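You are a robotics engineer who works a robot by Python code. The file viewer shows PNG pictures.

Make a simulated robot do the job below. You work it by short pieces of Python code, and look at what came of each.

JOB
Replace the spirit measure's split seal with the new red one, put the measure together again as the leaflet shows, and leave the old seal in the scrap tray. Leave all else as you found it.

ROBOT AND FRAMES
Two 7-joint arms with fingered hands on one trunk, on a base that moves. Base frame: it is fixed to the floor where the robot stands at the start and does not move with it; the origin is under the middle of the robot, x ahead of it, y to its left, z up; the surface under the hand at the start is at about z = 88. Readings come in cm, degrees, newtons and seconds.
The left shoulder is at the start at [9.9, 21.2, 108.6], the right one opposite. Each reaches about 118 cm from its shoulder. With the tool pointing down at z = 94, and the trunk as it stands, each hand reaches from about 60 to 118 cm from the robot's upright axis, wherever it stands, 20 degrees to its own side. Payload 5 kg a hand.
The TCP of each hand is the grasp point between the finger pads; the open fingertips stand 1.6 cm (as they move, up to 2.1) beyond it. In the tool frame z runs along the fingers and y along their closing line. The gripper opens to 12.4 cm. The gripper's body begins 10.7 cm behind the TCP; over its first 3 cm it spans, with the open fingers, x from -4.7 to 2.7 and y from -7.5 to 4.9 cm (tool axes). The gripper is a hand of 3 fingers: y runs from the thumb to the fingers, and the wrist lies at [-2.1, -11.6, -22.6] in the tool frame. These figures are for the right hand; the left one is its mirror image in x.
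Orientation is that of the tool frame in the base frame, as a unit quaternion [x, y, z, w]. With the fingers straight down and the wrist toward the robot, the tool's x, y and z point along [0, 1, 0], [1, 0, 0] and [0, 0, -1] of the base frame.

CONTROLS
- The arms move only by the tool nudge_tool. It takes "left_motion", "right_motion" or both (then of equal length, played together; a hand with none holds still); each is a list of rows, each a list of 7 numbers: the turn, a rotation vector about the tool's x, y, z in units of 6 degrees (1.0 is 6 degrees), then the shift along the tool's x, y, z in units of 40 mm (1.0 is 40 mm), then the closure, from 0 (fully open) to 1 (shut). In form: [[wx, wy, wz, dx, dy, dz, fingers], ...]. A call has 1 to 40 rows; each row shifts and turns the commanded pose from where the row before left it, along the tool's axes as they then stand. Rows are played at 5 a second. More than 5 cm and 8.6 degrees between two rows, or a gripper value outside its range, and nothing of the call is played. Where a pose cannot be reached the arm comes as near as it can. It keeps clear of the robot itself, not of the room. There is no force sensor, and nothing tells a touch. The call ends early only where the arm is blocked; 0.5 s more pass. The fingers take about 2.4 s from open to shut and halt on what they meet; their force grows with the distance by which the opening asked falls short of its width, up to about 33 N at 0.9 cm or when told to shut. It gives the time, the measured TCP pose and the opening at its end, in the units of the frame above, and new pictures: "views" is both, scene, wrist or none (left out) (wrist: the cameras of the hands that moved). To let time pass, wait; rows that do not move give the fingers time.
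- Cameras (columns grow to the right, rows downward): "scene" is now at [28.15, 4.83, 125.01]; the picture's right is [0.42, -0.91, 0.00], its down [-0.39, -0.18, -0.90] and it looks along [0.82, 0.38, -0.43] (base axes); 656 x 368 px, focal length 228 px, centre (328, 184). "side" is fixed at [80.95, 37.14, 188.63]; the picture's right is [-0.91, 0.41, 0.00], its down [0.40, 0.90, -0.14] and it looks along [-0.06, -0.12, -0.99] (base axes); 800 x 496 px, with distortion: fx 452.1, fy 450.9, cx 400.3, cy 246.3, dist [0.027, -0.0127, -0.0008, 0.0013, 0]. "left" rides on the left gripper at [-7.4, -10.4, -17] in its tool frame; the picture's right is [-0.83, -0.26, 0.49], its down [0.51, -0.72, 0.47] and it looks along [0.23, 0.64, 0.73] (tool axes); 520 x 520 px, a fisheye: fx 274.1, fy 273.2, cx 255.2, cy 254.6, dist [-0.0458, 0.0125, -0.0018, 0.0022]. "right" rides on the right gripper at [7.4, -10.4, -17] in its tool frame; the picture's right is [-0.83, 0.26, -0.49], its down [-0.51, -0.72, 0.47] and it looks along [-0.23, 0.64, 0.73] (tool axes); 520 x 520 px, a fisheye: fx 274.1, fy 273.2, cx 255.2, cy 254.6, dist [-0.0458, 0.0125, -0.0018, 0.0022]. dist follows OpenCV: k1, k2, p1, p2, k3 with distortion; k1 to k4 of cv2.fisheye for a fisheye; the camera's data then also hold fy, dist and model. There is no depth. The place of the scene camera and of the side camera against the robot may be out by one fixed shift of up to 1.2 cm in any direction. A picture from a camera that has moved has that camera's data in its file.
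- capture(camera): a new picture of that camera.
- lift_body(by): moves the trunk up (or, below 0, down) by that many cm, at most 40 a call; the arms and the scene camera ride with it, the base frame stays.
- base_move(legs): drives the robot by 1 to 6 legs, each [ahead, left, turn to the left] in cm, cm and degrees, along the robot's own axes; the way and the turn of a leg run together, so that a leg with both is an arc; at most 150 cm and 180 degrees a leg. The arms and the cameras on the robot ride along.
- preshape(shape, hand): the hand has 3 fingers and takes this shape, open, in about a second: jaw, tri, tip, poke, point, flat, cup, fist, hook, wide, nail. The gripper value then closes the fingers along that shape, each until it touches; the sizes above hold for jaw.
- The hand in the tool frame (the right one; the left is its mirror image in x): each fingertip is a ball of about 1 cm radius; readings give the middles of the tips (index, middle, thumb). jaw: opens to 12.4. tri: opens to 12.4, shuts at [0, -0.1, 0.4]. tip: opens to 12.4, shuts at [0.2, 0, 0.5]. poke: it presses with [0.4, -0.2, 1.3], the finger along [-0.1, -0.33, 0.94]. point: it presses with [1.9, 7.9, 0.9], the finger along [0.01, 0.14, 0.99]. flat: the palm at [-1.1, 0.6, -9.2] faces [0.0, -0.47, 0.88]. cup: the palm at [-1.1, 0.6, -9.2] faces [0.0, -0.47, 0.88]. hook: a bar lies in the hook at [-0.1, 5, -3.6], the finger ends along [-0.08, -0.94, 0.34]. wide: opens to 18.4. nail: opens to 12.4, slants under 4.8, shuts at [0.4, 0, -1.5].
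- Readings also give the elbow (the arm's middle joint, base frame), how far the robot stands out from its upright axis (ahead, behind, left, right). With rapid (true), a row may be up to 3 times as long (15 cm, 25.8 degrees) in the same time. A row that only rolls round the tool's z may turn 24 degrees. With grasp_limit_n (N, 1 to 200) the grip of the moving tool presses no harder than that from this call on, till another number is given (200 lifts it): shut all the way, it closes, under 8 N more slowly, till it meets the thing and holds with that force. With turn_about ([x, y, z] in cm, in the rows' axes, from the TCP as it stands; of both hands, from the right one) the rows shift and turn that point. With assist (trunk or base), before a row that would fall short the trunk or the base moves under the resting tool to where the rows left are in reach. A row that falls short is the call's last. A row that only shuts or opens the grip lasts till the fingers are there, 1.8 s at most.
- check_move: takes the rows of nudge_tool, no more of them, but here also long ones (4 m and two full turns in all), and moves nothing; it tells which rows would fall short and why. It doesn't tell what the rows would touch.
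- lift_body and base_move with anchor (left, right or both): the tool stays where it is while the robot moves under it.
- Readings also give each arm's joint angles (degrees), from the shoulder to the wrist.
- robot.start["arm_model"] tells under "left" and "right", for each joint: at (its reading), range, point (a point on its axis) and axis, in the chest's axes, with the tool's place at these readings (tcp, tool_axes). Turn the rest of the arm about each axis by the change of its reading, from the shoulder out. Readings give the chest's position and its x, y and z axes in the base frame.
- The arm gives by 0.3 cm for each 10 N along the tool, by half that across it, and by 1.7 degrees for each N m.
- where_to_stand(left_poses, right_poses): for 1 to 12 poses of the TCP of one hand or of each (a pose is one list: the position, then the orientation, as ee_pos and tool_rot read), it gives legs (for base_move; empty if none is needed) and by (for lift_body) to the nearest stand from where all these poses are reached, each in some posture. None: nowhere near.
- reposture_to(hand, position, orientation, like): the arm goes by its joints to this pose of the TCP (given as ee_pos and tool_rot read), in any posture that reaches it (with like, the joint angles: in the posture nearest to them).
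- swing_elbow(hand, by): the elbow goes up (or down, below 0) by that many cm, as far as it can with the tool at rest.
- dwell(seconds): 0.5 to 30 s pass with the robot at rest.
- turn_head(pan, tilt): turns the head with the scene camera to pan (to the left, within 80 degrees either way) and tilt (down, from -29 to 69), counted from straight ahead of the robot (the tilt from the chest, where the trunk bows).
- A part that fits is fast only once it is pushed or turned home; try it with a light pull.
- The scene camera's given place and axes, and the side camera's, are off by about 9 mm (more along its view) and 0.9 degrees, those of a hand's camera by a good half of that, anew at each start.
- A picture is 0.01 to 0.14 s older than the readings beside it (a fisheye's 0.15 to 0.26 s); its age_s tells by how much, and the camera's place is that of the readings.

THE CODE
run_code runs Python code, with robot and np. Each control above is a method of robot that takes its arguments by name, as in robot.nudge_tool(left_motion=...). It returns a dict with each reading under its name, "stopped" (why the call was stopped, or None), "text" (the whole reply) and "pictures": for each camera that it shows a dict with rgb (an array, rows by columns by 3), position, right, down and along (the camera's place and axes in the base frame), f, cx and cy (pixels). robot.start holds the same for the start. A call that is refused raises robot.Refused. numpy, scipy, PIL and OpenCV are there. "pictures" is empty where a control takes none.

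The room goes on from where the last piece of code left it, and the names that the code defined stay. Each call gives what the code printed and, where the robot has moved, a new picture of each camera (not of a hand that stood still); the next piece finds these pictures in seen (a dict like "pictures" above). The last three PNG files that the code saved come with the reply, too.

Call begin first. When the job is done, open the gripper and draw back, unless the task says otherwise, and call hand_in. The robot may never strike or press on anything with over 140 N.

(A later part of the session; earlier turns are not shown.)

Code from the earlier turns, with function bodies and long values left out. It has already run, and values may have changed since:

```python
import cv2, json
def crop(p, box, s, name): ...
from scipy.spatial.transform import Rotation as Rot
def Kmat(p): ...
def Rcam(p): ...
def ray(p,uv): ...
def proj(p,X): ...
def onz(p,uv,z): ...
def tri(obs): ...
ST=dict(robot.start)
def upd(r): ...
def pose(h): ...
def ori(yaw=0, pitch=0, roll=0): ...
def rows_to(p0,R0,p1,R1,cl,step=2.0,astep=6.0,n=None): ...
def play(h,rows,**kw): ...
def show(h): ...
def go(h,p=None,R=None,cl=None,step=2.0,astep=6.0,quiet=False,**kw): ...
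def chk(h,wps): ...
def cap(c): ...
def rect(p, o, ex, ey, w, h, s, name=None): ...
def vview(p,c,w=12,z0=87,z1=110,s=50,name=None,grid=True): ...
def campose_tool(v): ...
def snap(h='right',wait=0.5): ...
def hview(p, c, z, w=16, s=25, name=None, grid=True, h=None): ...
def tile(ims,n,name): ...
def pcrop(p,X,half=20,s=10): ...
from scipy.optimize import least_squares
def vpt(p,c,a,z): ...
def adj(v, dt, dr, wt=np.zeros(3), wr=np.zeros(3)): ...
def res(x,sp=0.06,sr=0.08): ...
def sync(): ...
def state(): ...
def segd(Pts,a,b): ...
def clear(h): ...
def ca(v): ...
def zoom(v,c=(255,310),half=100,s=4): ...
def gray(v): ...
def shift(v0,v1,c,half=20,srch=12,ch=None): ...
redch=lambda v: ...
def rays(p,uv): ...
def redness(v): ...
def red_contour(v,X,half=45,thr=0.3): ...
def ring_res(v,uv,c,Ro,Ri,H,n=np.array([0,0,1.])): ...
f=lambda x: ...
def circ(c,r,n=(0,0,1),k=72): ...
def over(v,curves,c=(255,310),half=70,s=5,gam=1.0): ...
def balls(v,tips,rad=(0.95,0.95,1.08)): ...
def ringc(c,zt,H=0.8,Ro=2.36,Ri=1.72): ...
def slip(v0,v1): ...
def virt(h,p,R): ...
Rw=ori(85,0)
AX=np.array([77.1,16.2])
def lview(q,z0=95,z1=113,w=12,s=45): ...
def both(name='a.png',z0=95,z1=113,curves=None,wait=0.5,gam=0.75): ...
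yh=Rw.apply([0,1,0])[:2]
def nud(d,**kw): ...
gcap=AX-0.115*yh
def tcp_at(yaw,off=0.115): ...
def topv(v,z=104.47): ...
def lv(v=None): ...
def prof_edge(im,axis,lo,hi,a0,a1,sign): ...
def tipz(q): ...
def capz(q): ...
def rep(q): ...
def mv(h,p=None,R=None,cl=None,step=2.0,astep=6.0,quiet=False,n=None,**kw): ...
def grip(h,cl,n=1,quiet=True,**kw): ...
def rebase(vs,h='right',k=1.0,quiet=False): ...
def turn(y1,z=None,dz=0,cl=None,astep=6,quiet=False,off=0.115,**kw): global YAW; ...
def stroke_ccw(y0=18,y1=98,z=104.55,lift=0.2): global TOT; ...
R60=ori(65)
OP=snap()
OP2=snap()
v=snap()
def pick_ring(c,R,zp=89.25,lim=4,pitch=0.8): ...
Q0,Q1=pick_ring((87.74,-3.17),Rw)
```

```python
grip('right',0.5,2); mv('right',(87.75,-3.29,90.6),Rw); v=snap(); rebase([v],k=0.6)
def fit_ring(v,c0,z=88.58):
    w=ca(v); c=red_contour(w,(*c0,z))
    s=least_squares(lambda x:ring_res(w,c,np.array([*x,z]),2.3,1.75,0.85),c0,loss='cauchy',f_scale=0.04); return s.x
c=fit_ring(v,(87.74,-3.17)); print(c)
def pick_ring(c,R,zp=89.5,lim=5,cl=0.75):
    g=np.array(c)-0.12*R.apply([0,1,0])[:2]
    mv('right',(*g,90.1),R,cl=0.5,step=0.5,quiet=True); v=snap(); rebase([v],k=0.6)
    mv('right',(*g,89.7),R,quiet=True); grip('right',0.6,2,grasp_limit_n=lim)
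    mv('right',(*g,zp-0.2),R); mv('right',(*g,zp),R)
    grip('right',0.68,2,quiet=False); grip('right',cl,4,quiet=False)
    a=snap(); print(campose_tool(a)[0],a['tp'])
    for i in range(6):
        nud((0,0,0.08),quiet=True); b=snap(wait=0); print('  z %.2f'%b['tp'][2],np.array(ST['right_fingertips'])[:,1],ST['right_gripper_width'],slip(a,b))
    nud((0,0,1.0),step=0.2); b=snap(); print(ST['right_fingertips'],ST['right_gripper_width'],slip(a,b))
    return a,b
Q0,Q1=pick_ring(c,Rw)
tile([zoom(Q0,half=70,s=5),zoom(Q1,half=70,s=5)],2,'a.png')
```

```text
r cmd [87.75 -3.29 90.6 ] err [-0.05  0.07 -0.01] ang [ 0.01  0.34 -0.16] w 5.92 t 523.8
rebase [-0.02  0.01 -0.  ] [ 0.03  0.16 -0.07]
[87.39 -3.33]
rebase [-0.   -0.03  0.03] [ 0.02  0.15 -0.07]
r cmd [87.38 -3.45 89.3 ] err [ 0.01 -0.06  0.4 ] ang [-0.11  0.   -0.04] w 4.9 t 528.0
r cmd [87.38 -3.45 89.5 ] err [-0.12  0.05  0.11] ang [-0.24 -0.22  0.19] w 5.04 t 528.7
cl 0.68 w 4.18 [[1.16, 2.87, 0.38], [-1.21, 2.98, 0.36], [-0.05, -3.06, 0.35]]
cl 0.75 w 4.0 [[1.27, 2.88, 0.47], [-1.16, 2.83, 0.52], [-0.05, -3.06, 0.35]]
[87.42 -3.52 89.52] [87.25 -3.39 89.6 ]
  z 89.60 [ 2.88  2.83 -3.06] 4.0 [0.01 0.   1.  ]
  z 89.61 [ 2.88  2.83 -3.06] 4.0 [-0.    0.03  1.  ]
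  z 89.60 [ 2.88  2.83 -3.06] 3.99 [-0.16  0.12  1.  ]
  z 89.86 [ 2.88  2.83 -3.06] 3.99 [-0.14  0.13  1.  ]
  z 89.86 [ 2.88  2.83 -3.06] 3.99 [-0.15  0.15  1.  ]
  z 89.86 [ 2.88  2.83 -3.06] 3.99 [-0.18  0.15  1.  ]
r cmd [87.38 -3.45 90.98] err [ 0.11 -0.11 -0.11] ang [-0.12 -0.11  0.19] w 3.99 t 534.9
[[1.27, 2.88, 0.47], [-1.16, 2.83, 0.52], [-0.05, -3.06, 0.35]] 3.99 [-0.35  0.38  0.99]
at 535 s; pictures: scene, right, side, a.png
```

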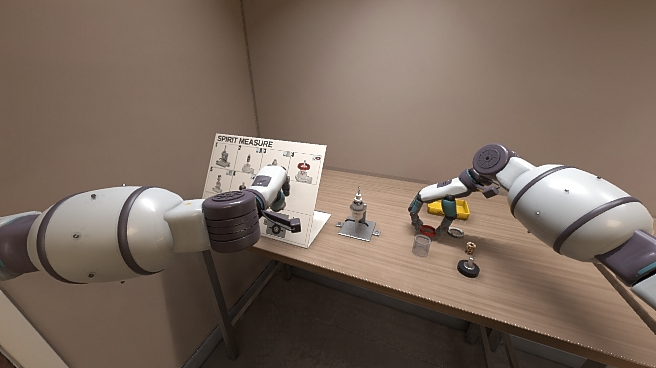

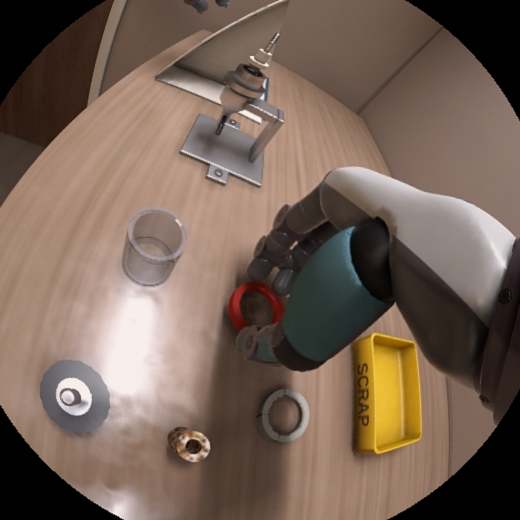

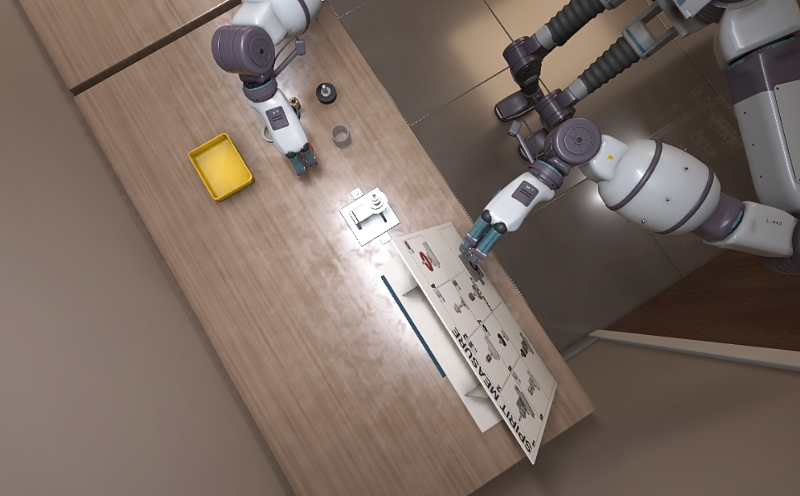

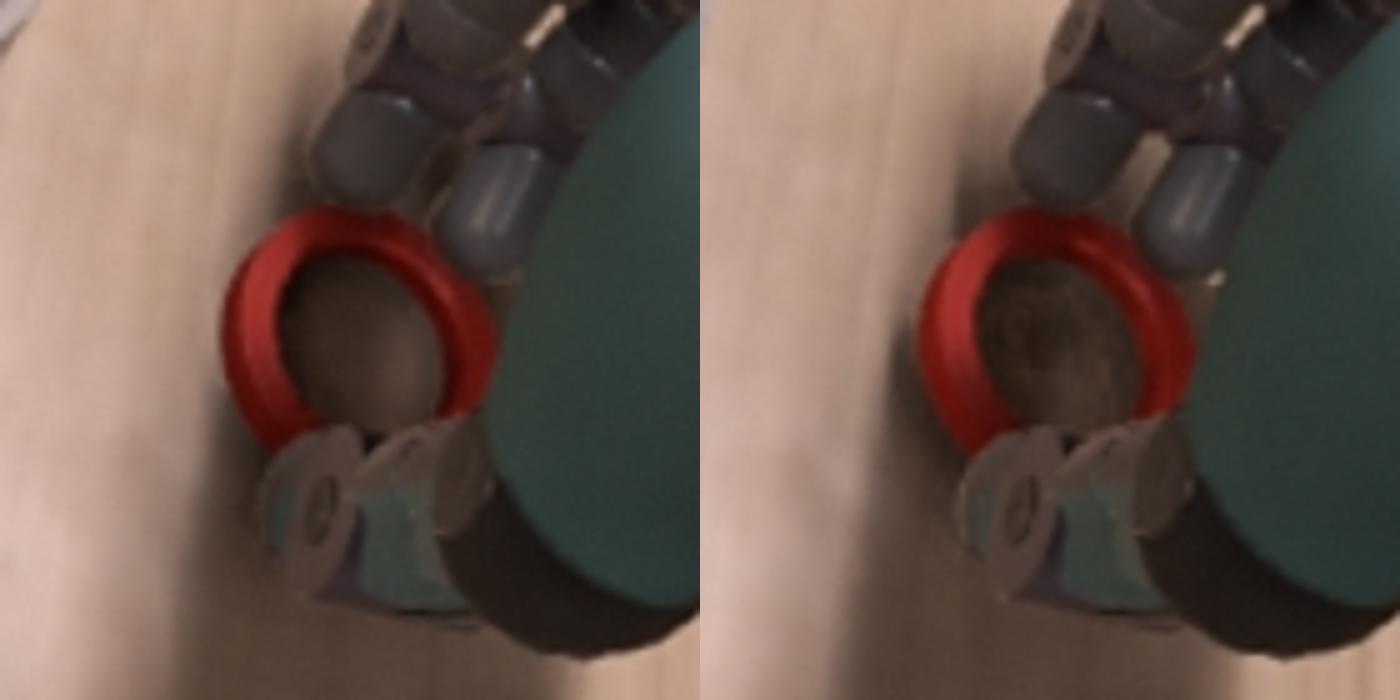

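```python
for i in range(3):
    v=snap(wait=3); print(slip(Q1,v),ST['right_gripper_width'],ST['right_fingertips'])
```

```text
[0.02 0.03 1.  ] 3.99 [[1.27, 2.88, 0.47], [-1.16, 2.83, 0.52], [-0.05, -3.06, 0.35]]
[-8.96  6.12  0.98] 3.11 [[1.24, 2.35, 0.47], [-1.2, 2.62, 0.52], [0.0, -2.58, 0.37]]
[-8.96  6.12  0.98] 3.11 [[1.24, 2.35, 0.47], [-1.2, 2.62, 0.52], [0.0, -2.58, 0.37]]
at 544 s; pictures: scene, right, side
```

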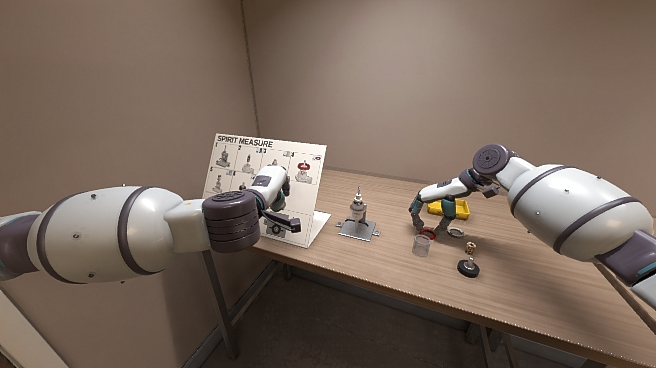

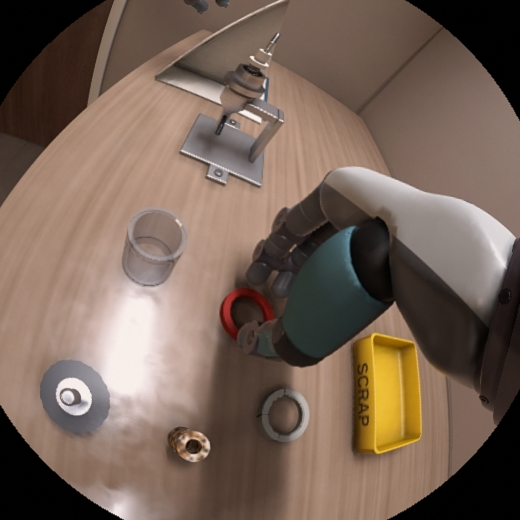

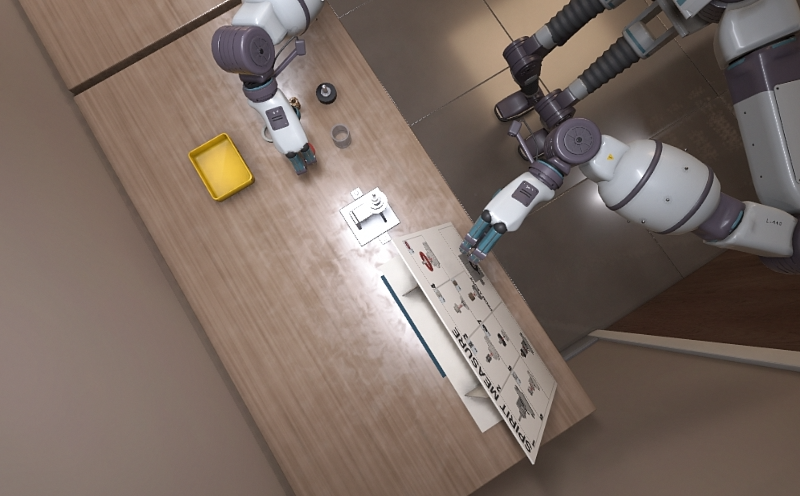

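```python
grip('right',0.5,2); v=snap(); rebase([v],k=0.6)
c=fit_ring(v,(87.4,-3.3)); print(c)
tile([hview(ca(v),(92.4,-11.15),89.0,8,80),hview(ca(v),c,89.0,8,80)],2,'a.png')
chk('right',[((92.4,-11.27,91),Rw),((92.4,-11.27,89.5),Rw)]);
```

```text
rebase [ 0.06 -0.02 -0.03] [-0.11 -0.13  0.12]
[87.31 -3.45]
every row is in reach
right fingertips at the last pose, as now bent (base frame): [[91.4, -7.1, 89.0], [93.8, -7.3, 89.0], [91.9, -15.3, 89.1]]
at 546 s; pictures: scene, right, side, a.png
```

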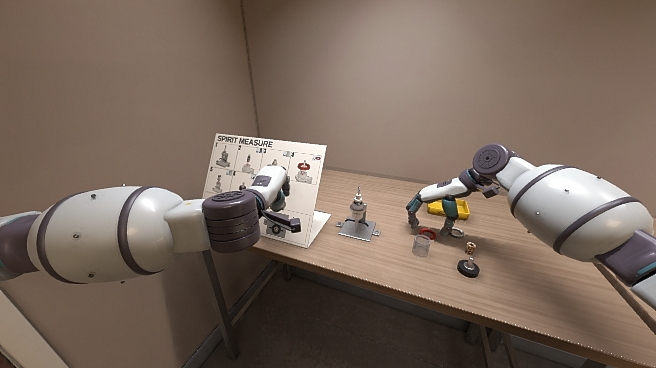

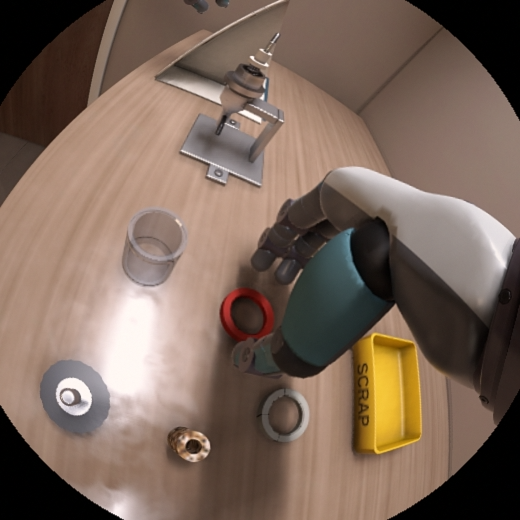

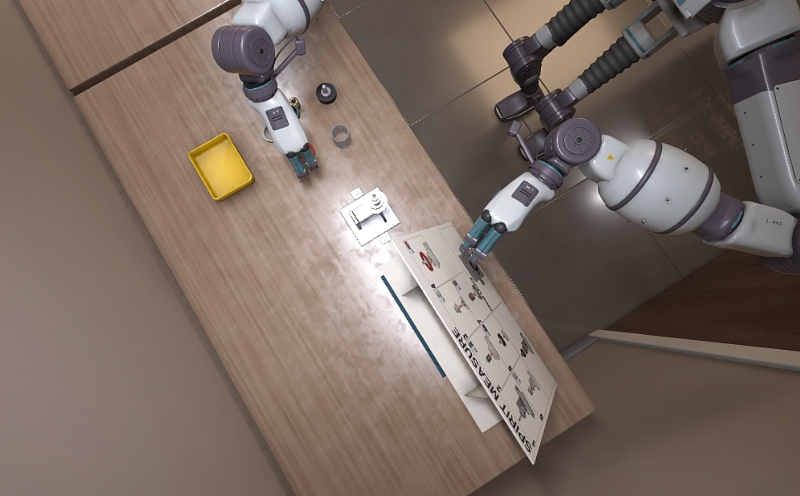

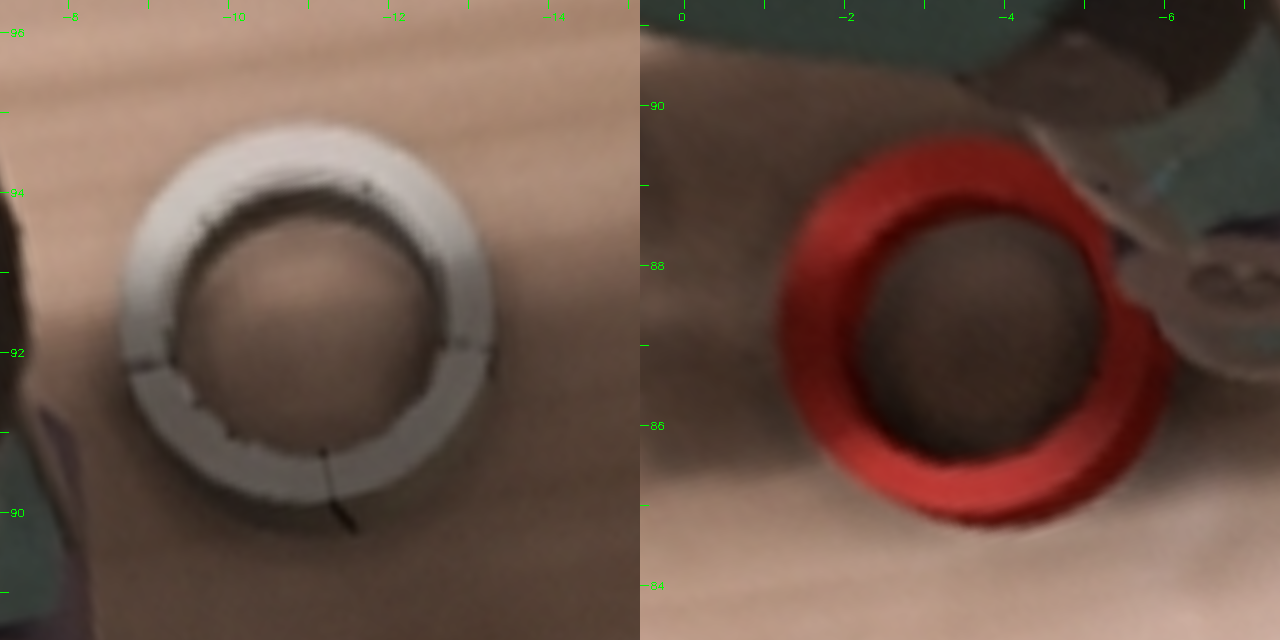

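```python
def pick_ring(c,R,zp=89.5,lim=5,cl=0.75,slipf=None):
    slipf=slipf or slip
    g=np.array(c)-0.12*R.apply([0,1,0])[:2]
    mv('right',(*g,90.1),R,cl=0.5,step=0.5,quiet=True); v=snap(); rebase([v],k=0.6)
    mv('right',(*g,89.7),R,quiet=True); grip('right',0.6,2,grasp_limit_n=lim)
    mv('right',(*g,zp-0.2),R); mv('right',(*g,zp),R)
    grip('right',0.68,2,quiet=False); grip('right',cl,4,quiet=False)
    a=snap(); print(campose_tool(a)[0],a['tp'])
    nud((0,0,0.45),step=0.06,quiet=True); b=snap(wait=0); s=slipf(a,b); print('  z %.2f'%b['tp'][2],np.array(ST['right_fingertips'])[:,1],ST['right_gripper_width'],s)
    ok=np.hypot(*s[:2])<0.9 and ST['right_gripper_width']>3.6
    return ok,a,b
ok,Q0,Q1=pick_ring(c,Rw)
if ok:
    nud((0,0,1.1),step=0.4,quiet=True); b=snap(wait=0); print(slip(Q0,b))
    if np.hypot(*slip(Q0,b)[:2])<1.5:
        gs=np.array([92.45,-11.07])-0.12*yh
        mv('right',(*gs,91.05),Rw,step=1.6); mv('right',(*gs,90.4),Rw,step=0.3); Q2=snap(wait=0); print(slip(Q0,Q2),ST['right_gripper_width'])
        grip('right',0.62,2); grip('right',0.52,1); Q3=snap()
        tile([zoom(Q2,half=70,s=5),zoom(Q3,half=70,s=5)],2,'a.png')
```

```text
rebase [ 0.   -0.03  0.01] [-0.06 -0.1   0.12]
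r cmd [87.3  -3.57 89.3 ] err [-0.07 -0.1   0.29] ang [-0.12 -0.22  0.19] w 4.96 t 549.8
r cmd [87.3  -3.57 89.5 ] err [-0.05  0.03  0.12] ang [-0.12 -0.11  0.19] w 5.08 t 550.3
cl 0.68 w 4.18 [[1.25, 2.86, 0.44], [-1.15, 3.03, 0.44], [-0.01, -3.0, 0.29]]
cl 0.75 w 4.07 [[1.15, 2.82, 0.41], [-1.19, 2.98, 0.55], [-0.01, -3.0, 0.29]]
[87.29 -3.53 89.71] [87.23 -3.52 89.61]
  z 89.78 [ 2.82  2.87 -3.  ] 4.07 [-0.27  0.18  1.  ]
[-0.58  0.51  0.98]
r cmd [ 92.44 -11.19  91.05] err [-0.1   0.03  0.01] ang [ 0.01  0.23 -0.16] w 4.07 t 557.0
r cmd [ 92.44 -11.19  90.4 ] err [-0.19  0.01 -0.02] ang [ 0.    0.11 -0.16] w 4.07 t 557.9
[0.05 0.07 0.98] 4.07
at 561 s; pictures: scene, right, side, a.png
```

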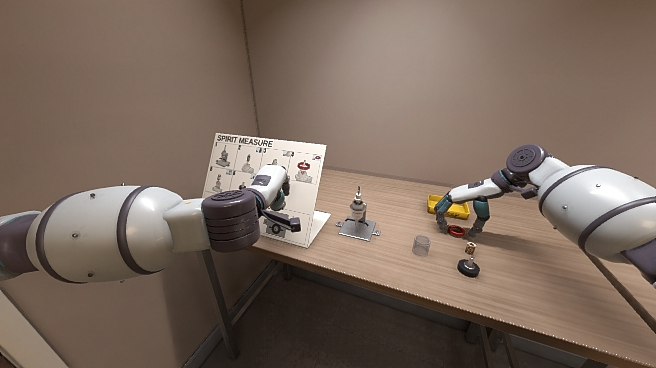

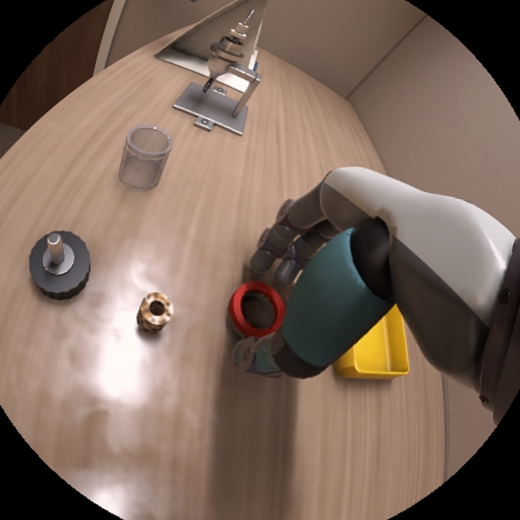

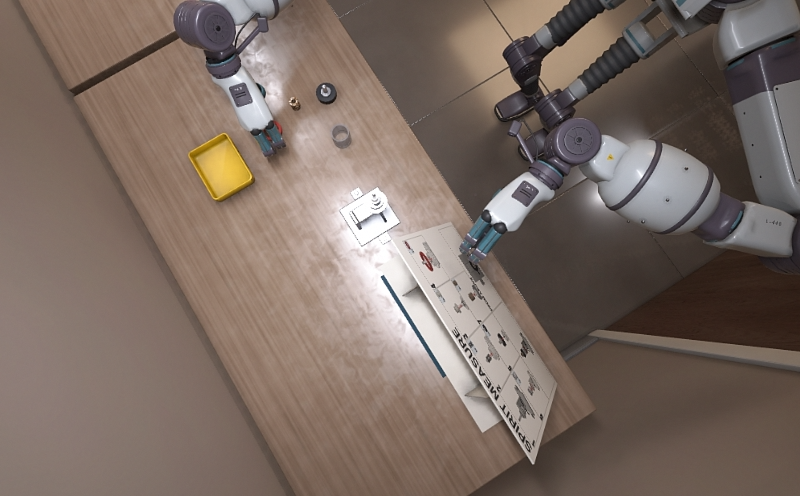

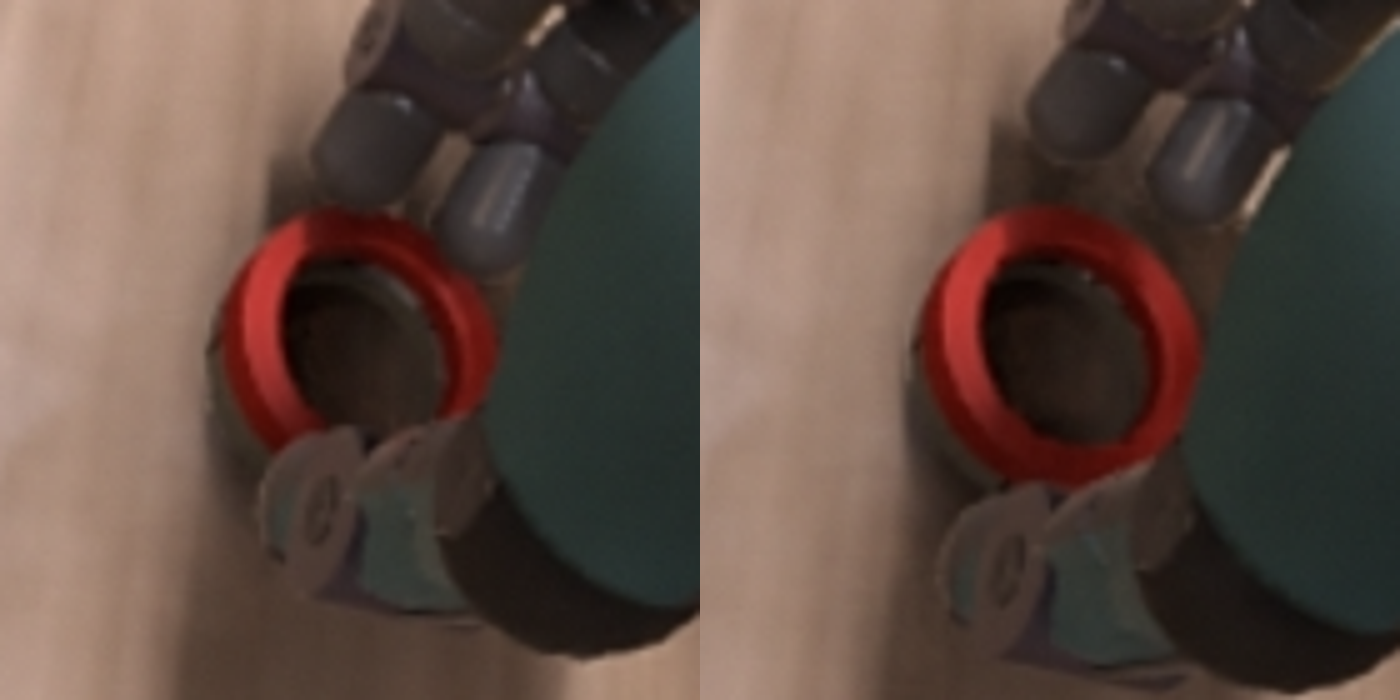

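```python
nud((0,0,-0.42)); v=snap(); print(campose_tool(v)[0],v['tp'])
grip('right',0.8,1,grasp_limit_n=6); grip('right',0.8,3,quiet=False)
Q4=snap(); nud((0,0,1.2),step=0.2); Q5=snap(); print(slip(Q4,Q5))
for i in range(2):
    v=snap(wait=3); print(slip(Q5,v),ST['right_gripper_width'],ST['right_fingertips'])
tile([zoom(Q4,half=70,s=5),zoom(v,half=70,s=5)],2,'a.png')
```

```text
r cmd [ 92.44 -11.19  89.98] err [-0.17 -0.05 -0.04] ang [-0.11  0.12 -0.16] w 5.78 t 561.2
[ 92.24 -11.15  90.03] [ 92.27 -11.23  89.98]
cl 0.8 w 4.12 [[1.26, 2.89, 0.41], [-1.23, 2.99, 0.51], [-0.05, -3.03, 0.3]]
r cmd [ 92.44 -11.19  91.18] err [-0.14 -0.01  0.01] ang [-0.11  0.12 -0.16] w 4.12 t 565.8
[-0.18  0.25  0.99]
[0.34 0.33 1.  ] 4.03 [[1.19, 3.05, 0.5], [-1.23, 2.99, 0.51], [-0.07, -3.03, 0.33]]
[0.06 0.15 1.  ] 4.03 [[1.19, 3.05, 0.5], [-1.23, 2.99, 0.51], [0.02, -3.06, 0.38]]
at 572 s; pictures: scene, right, side, a.png
```

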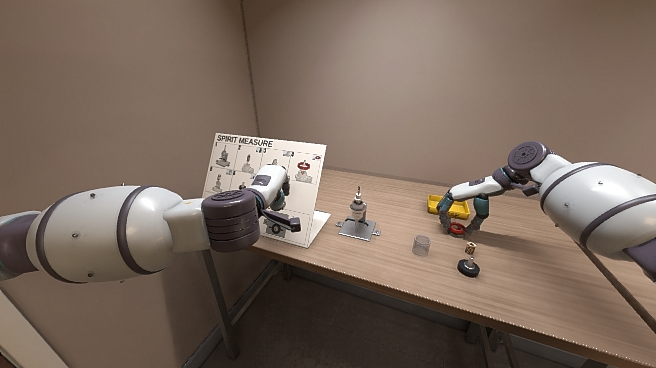

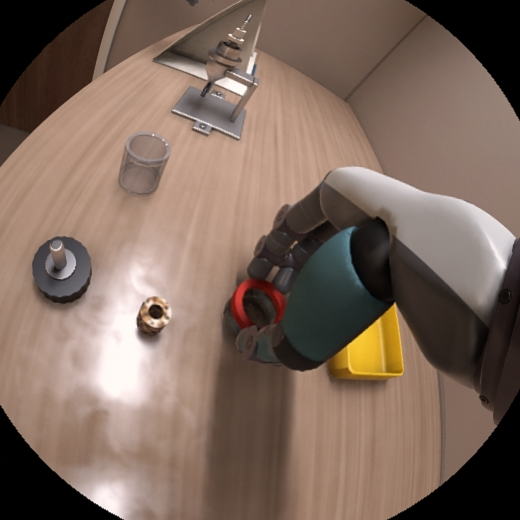

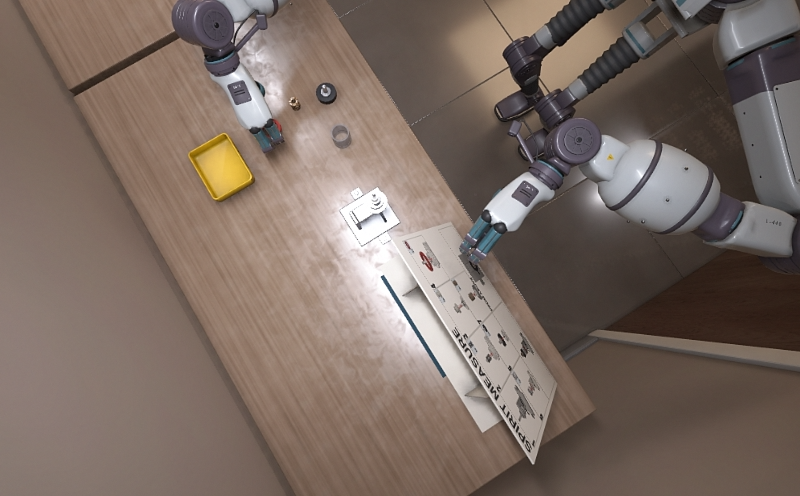

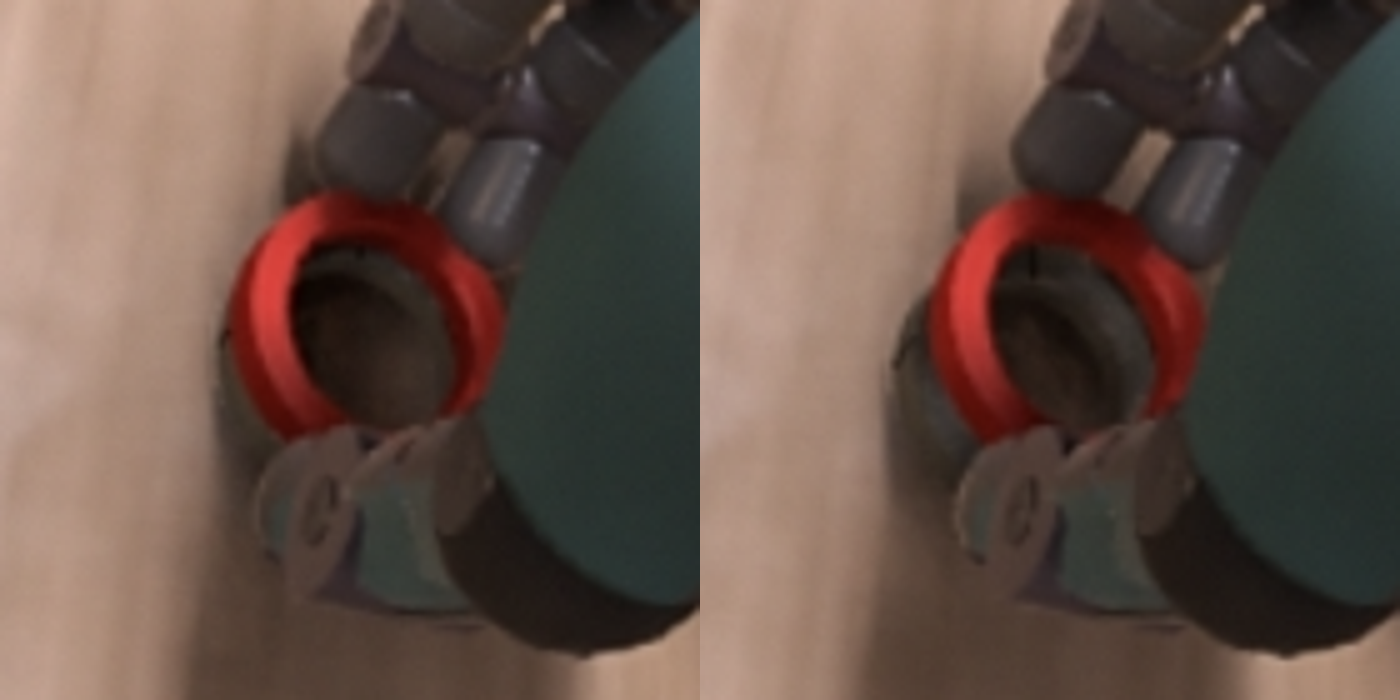

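```python
mv('right',(90,-5,98),Rw); mv('right',(84,6,108.3),Rw); mv('right',(*gcap,108.3),Rw,step=1.5)
v=snap(); rebase([v],k=0.7); mv('right',(*gcap,108.3),Rw)
T0,TL0=both('a.png',z0=94,z1=111); print(slip(Q5,T0))
```

```text
r cmd [90. -5. 98.] err [ 0.01 -0.23 -0.12] ang [-0.11  0.12 -0.16] w 4.03 t 573.7
r cmd [ 84.    6.  108.3] err [ 0.11 -0.02  0.  ] ang [-0.23 -0.1  -0.04] w 4.03 t 575.9
r cmd [ 77.09  16.09 108.3 ] err [ 0.01  0.16 -0.12] ang [-0.23 -0.1  -0.04] w 4.03 t 578.0
rebase [ 0.02  0.13 -0.1 ] [-0.07 -0.08 -0.05]
r cmd [ 77.09  16.09 108.3 ] err [ 0.11 -0.02 -0.06] ang [ 0.    0.   -0.16] w 4.03 t 579.0
tcp [ 77.21  16.16 108.23] [ 77.19  16.09 108.23] w 4.03 [[1.19, 3.05, 0.5], [-1.23, 2.99, 0.51], [0.02, -3.06, 0.38]] drift [ 0.11 -0.01  0.95]
[-1.31  1.81  0.78]
at 580 s; pictures: scene, right, side, a.png
```

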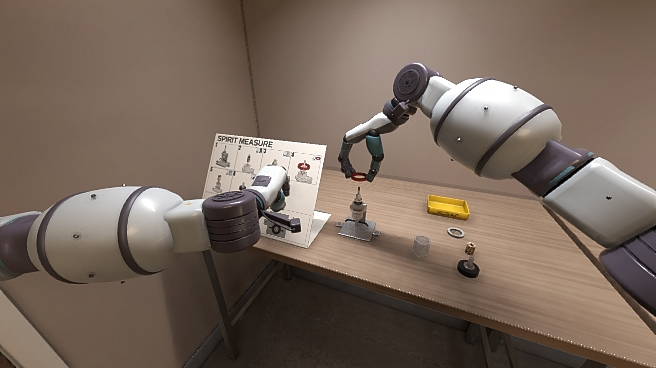

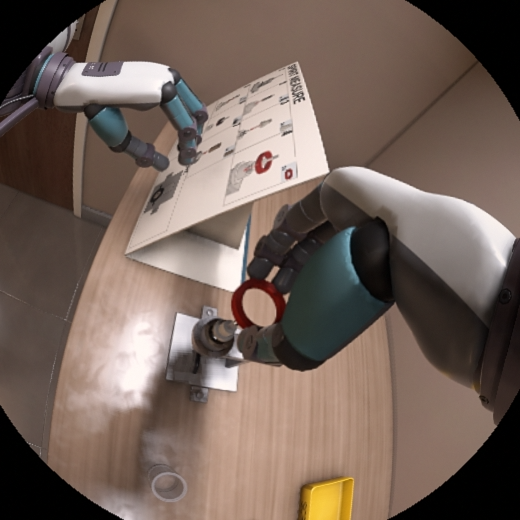

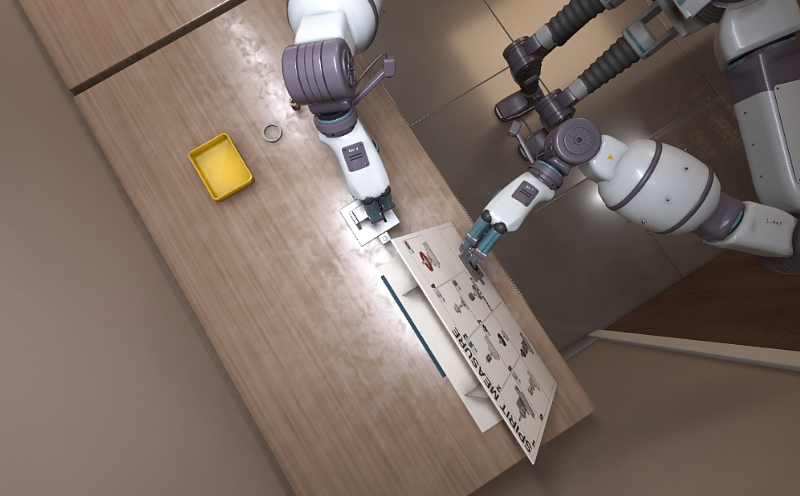

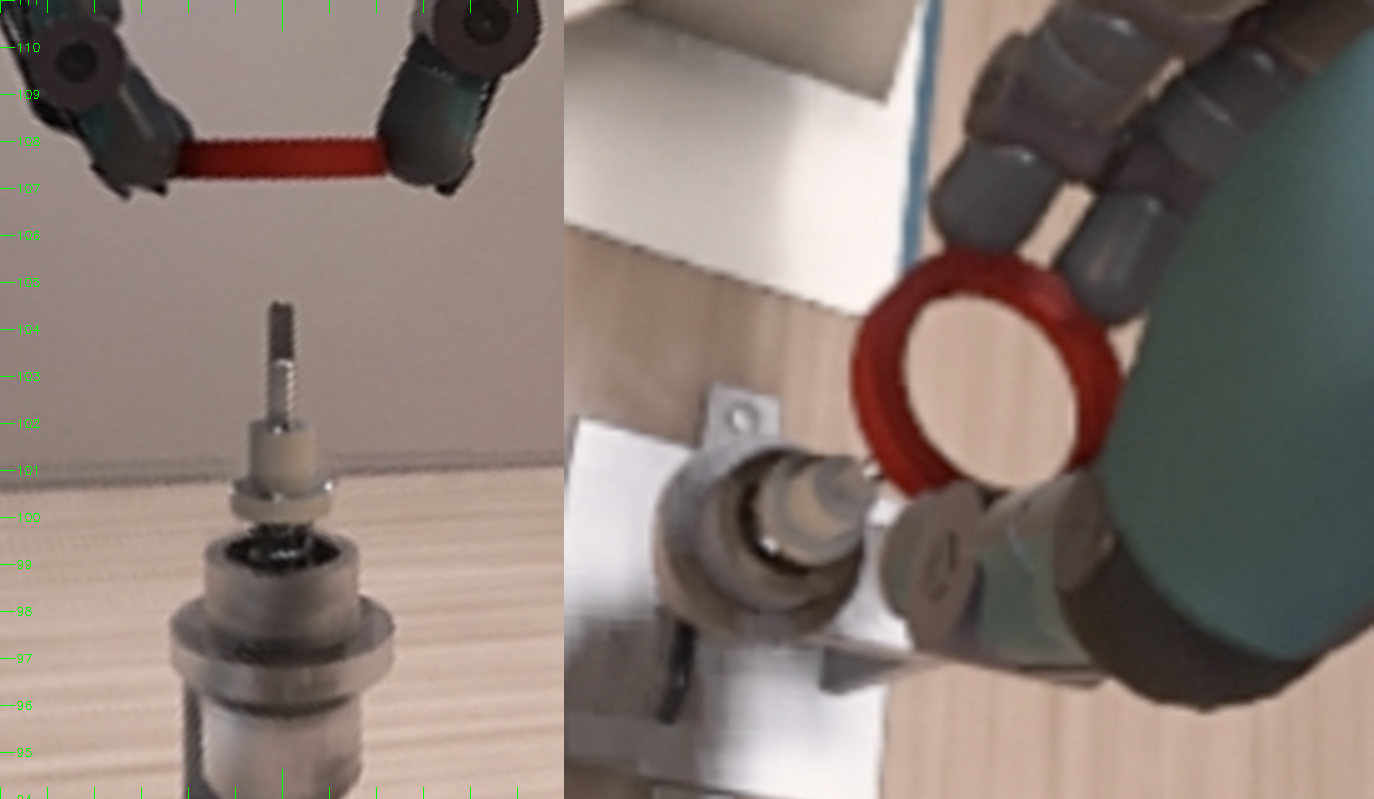

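```python
mv('right',(*gcap,100.5),Rw,step=0.8)
T1,TL1=both('a.png',z0=94,z1=107)
def hv(v,z,circs=(),w=7,s=110,gam=0.7,c=None):
    c=AX if c is None else c
    im=hview(ca(v),c,z,w,s,grid=False); im=(255*(im/255.)**gam).astype(np.uint8).copy()
    for r in circs:
        for t in np.linspace(0,2*np.pi,72,endpoint=False): cv2.circle(im,(int(round(w*s/2+r*s*np.cos(t))),int(round(w*s/2+r*s*np.sin(t)))),1,(0,255,0),-1)
    return im
tile([hv(T1,100.3,(2.36,1.72)),hv(T1,97.45,(2.37,))],2,'b.png')
```

```text
r cmd [ 77.09  16.09 100.5 ] err [-0.03 -0.31  0.08] ang [-0.11  0.   -0.16] w 4.03 t 581.9
tcp [ 77.03  15.95 100.32] [ 77.06  15.78 100.57] w 4.03 [[1.19, 3.05, 0.5], [-1.23, 2.99, 0.51], [0.02, -3.06, 0.38]] drift [0.11 0.06 0.94]
at 582 s; pictures: scene, right, side, a.png, b.png
```

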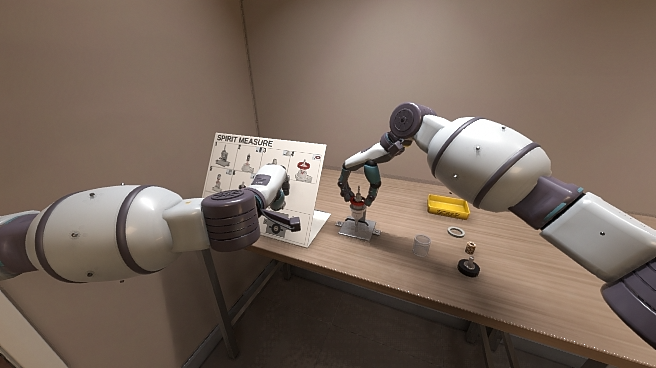

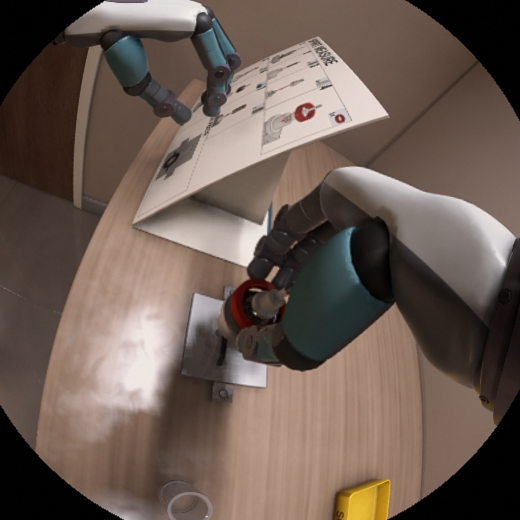

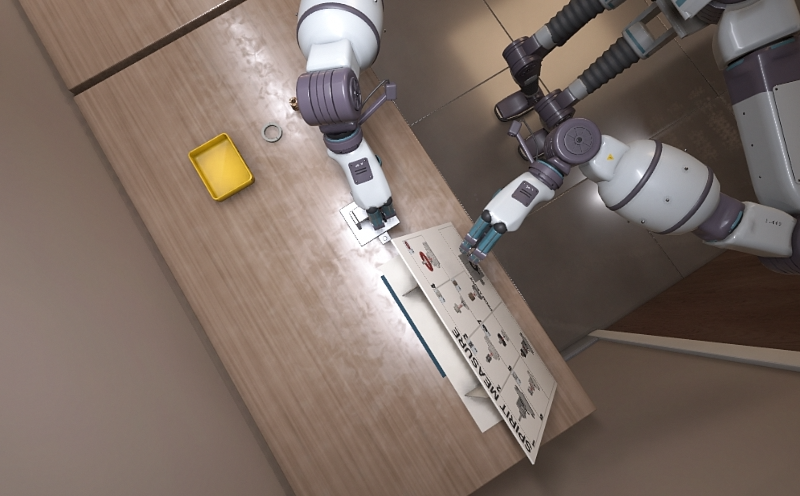

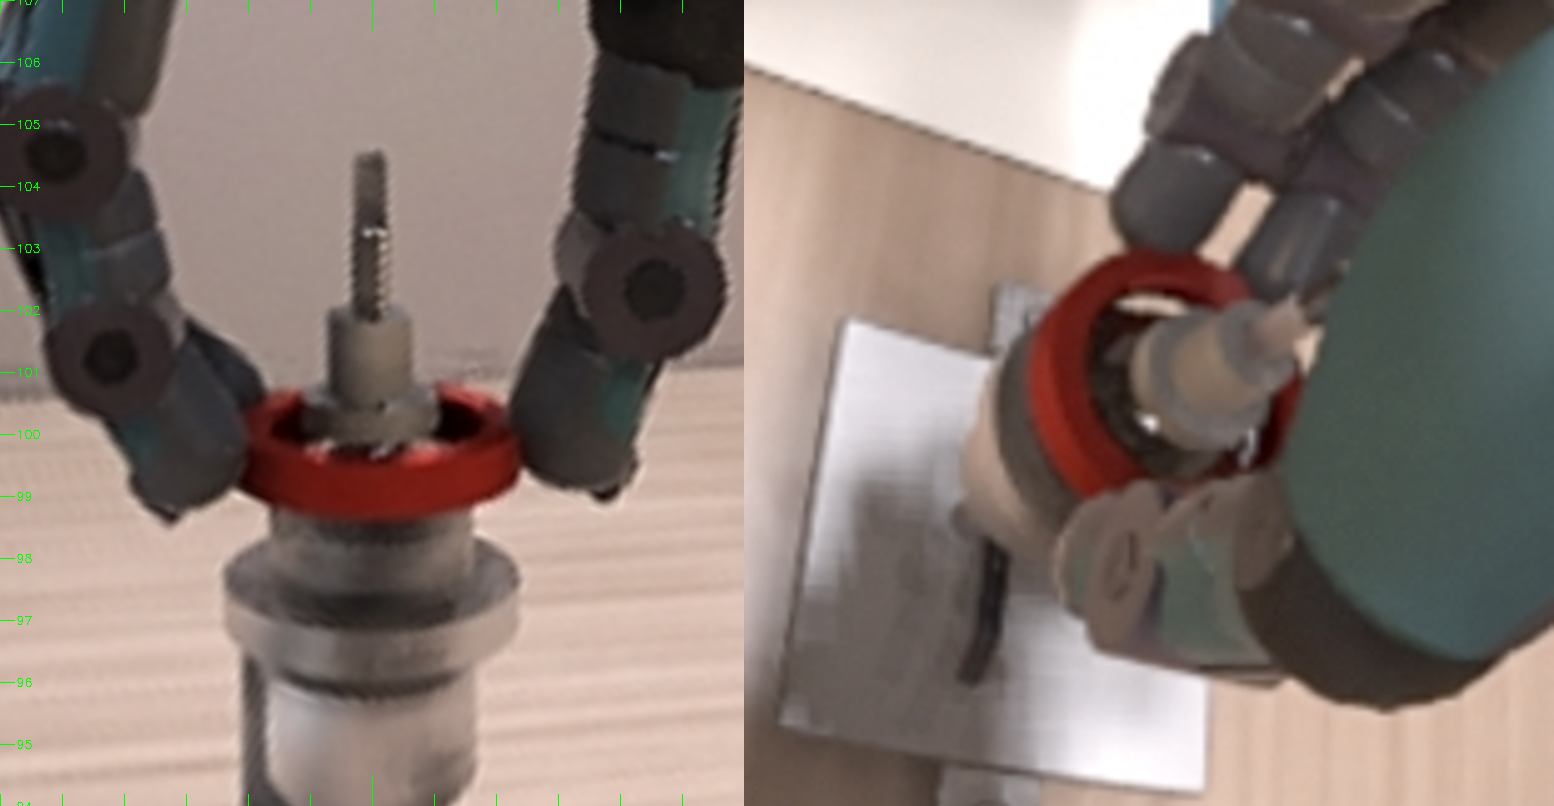

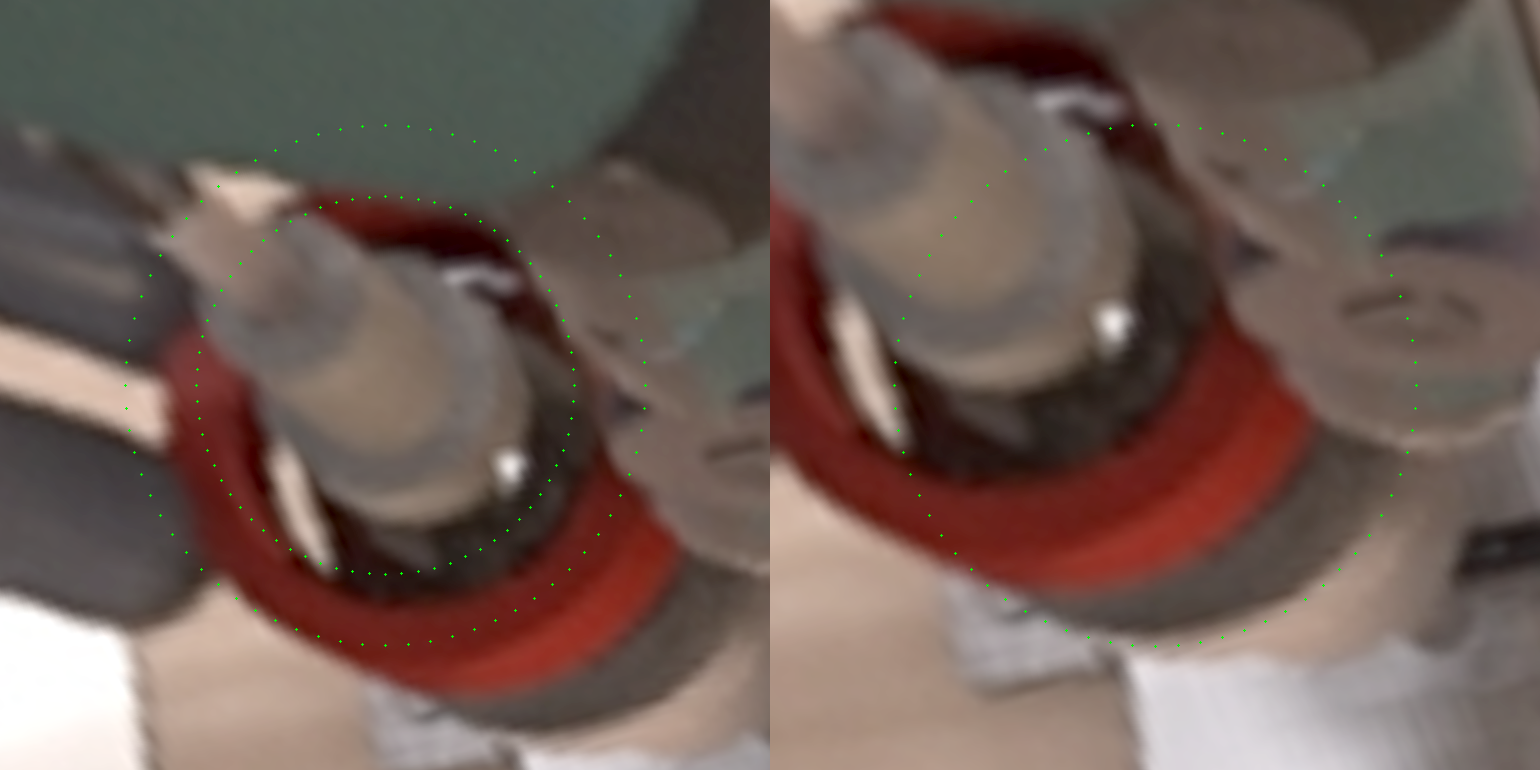

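```python
nud((0.17,0.2,0))
T2,TL2=both('a.png',z0=94,z1=107)
tile([hv(T2,100.15,(2.36,1.72)),hv(T2,97.45,(2.37,))],2,'b.png')
```

```text
r cmd [ 77.26  16.29 100.5 ] err [-0.11 -0.17 -0.18] ang [-0.11  0.   -0.04] w 4.03 t 583.1
tcp [ 77.25  16.08 100.29] [ 77.15  16.13 100.31] w 4.03 [[1.19, 3.05, 0.5], [-1.23, 2.99, 0.51], [0.08, -3.02, 0.3]] drift [0.03 0.03 0.94]
at 584 s; pictures: scene, side, a.png, b.png
```

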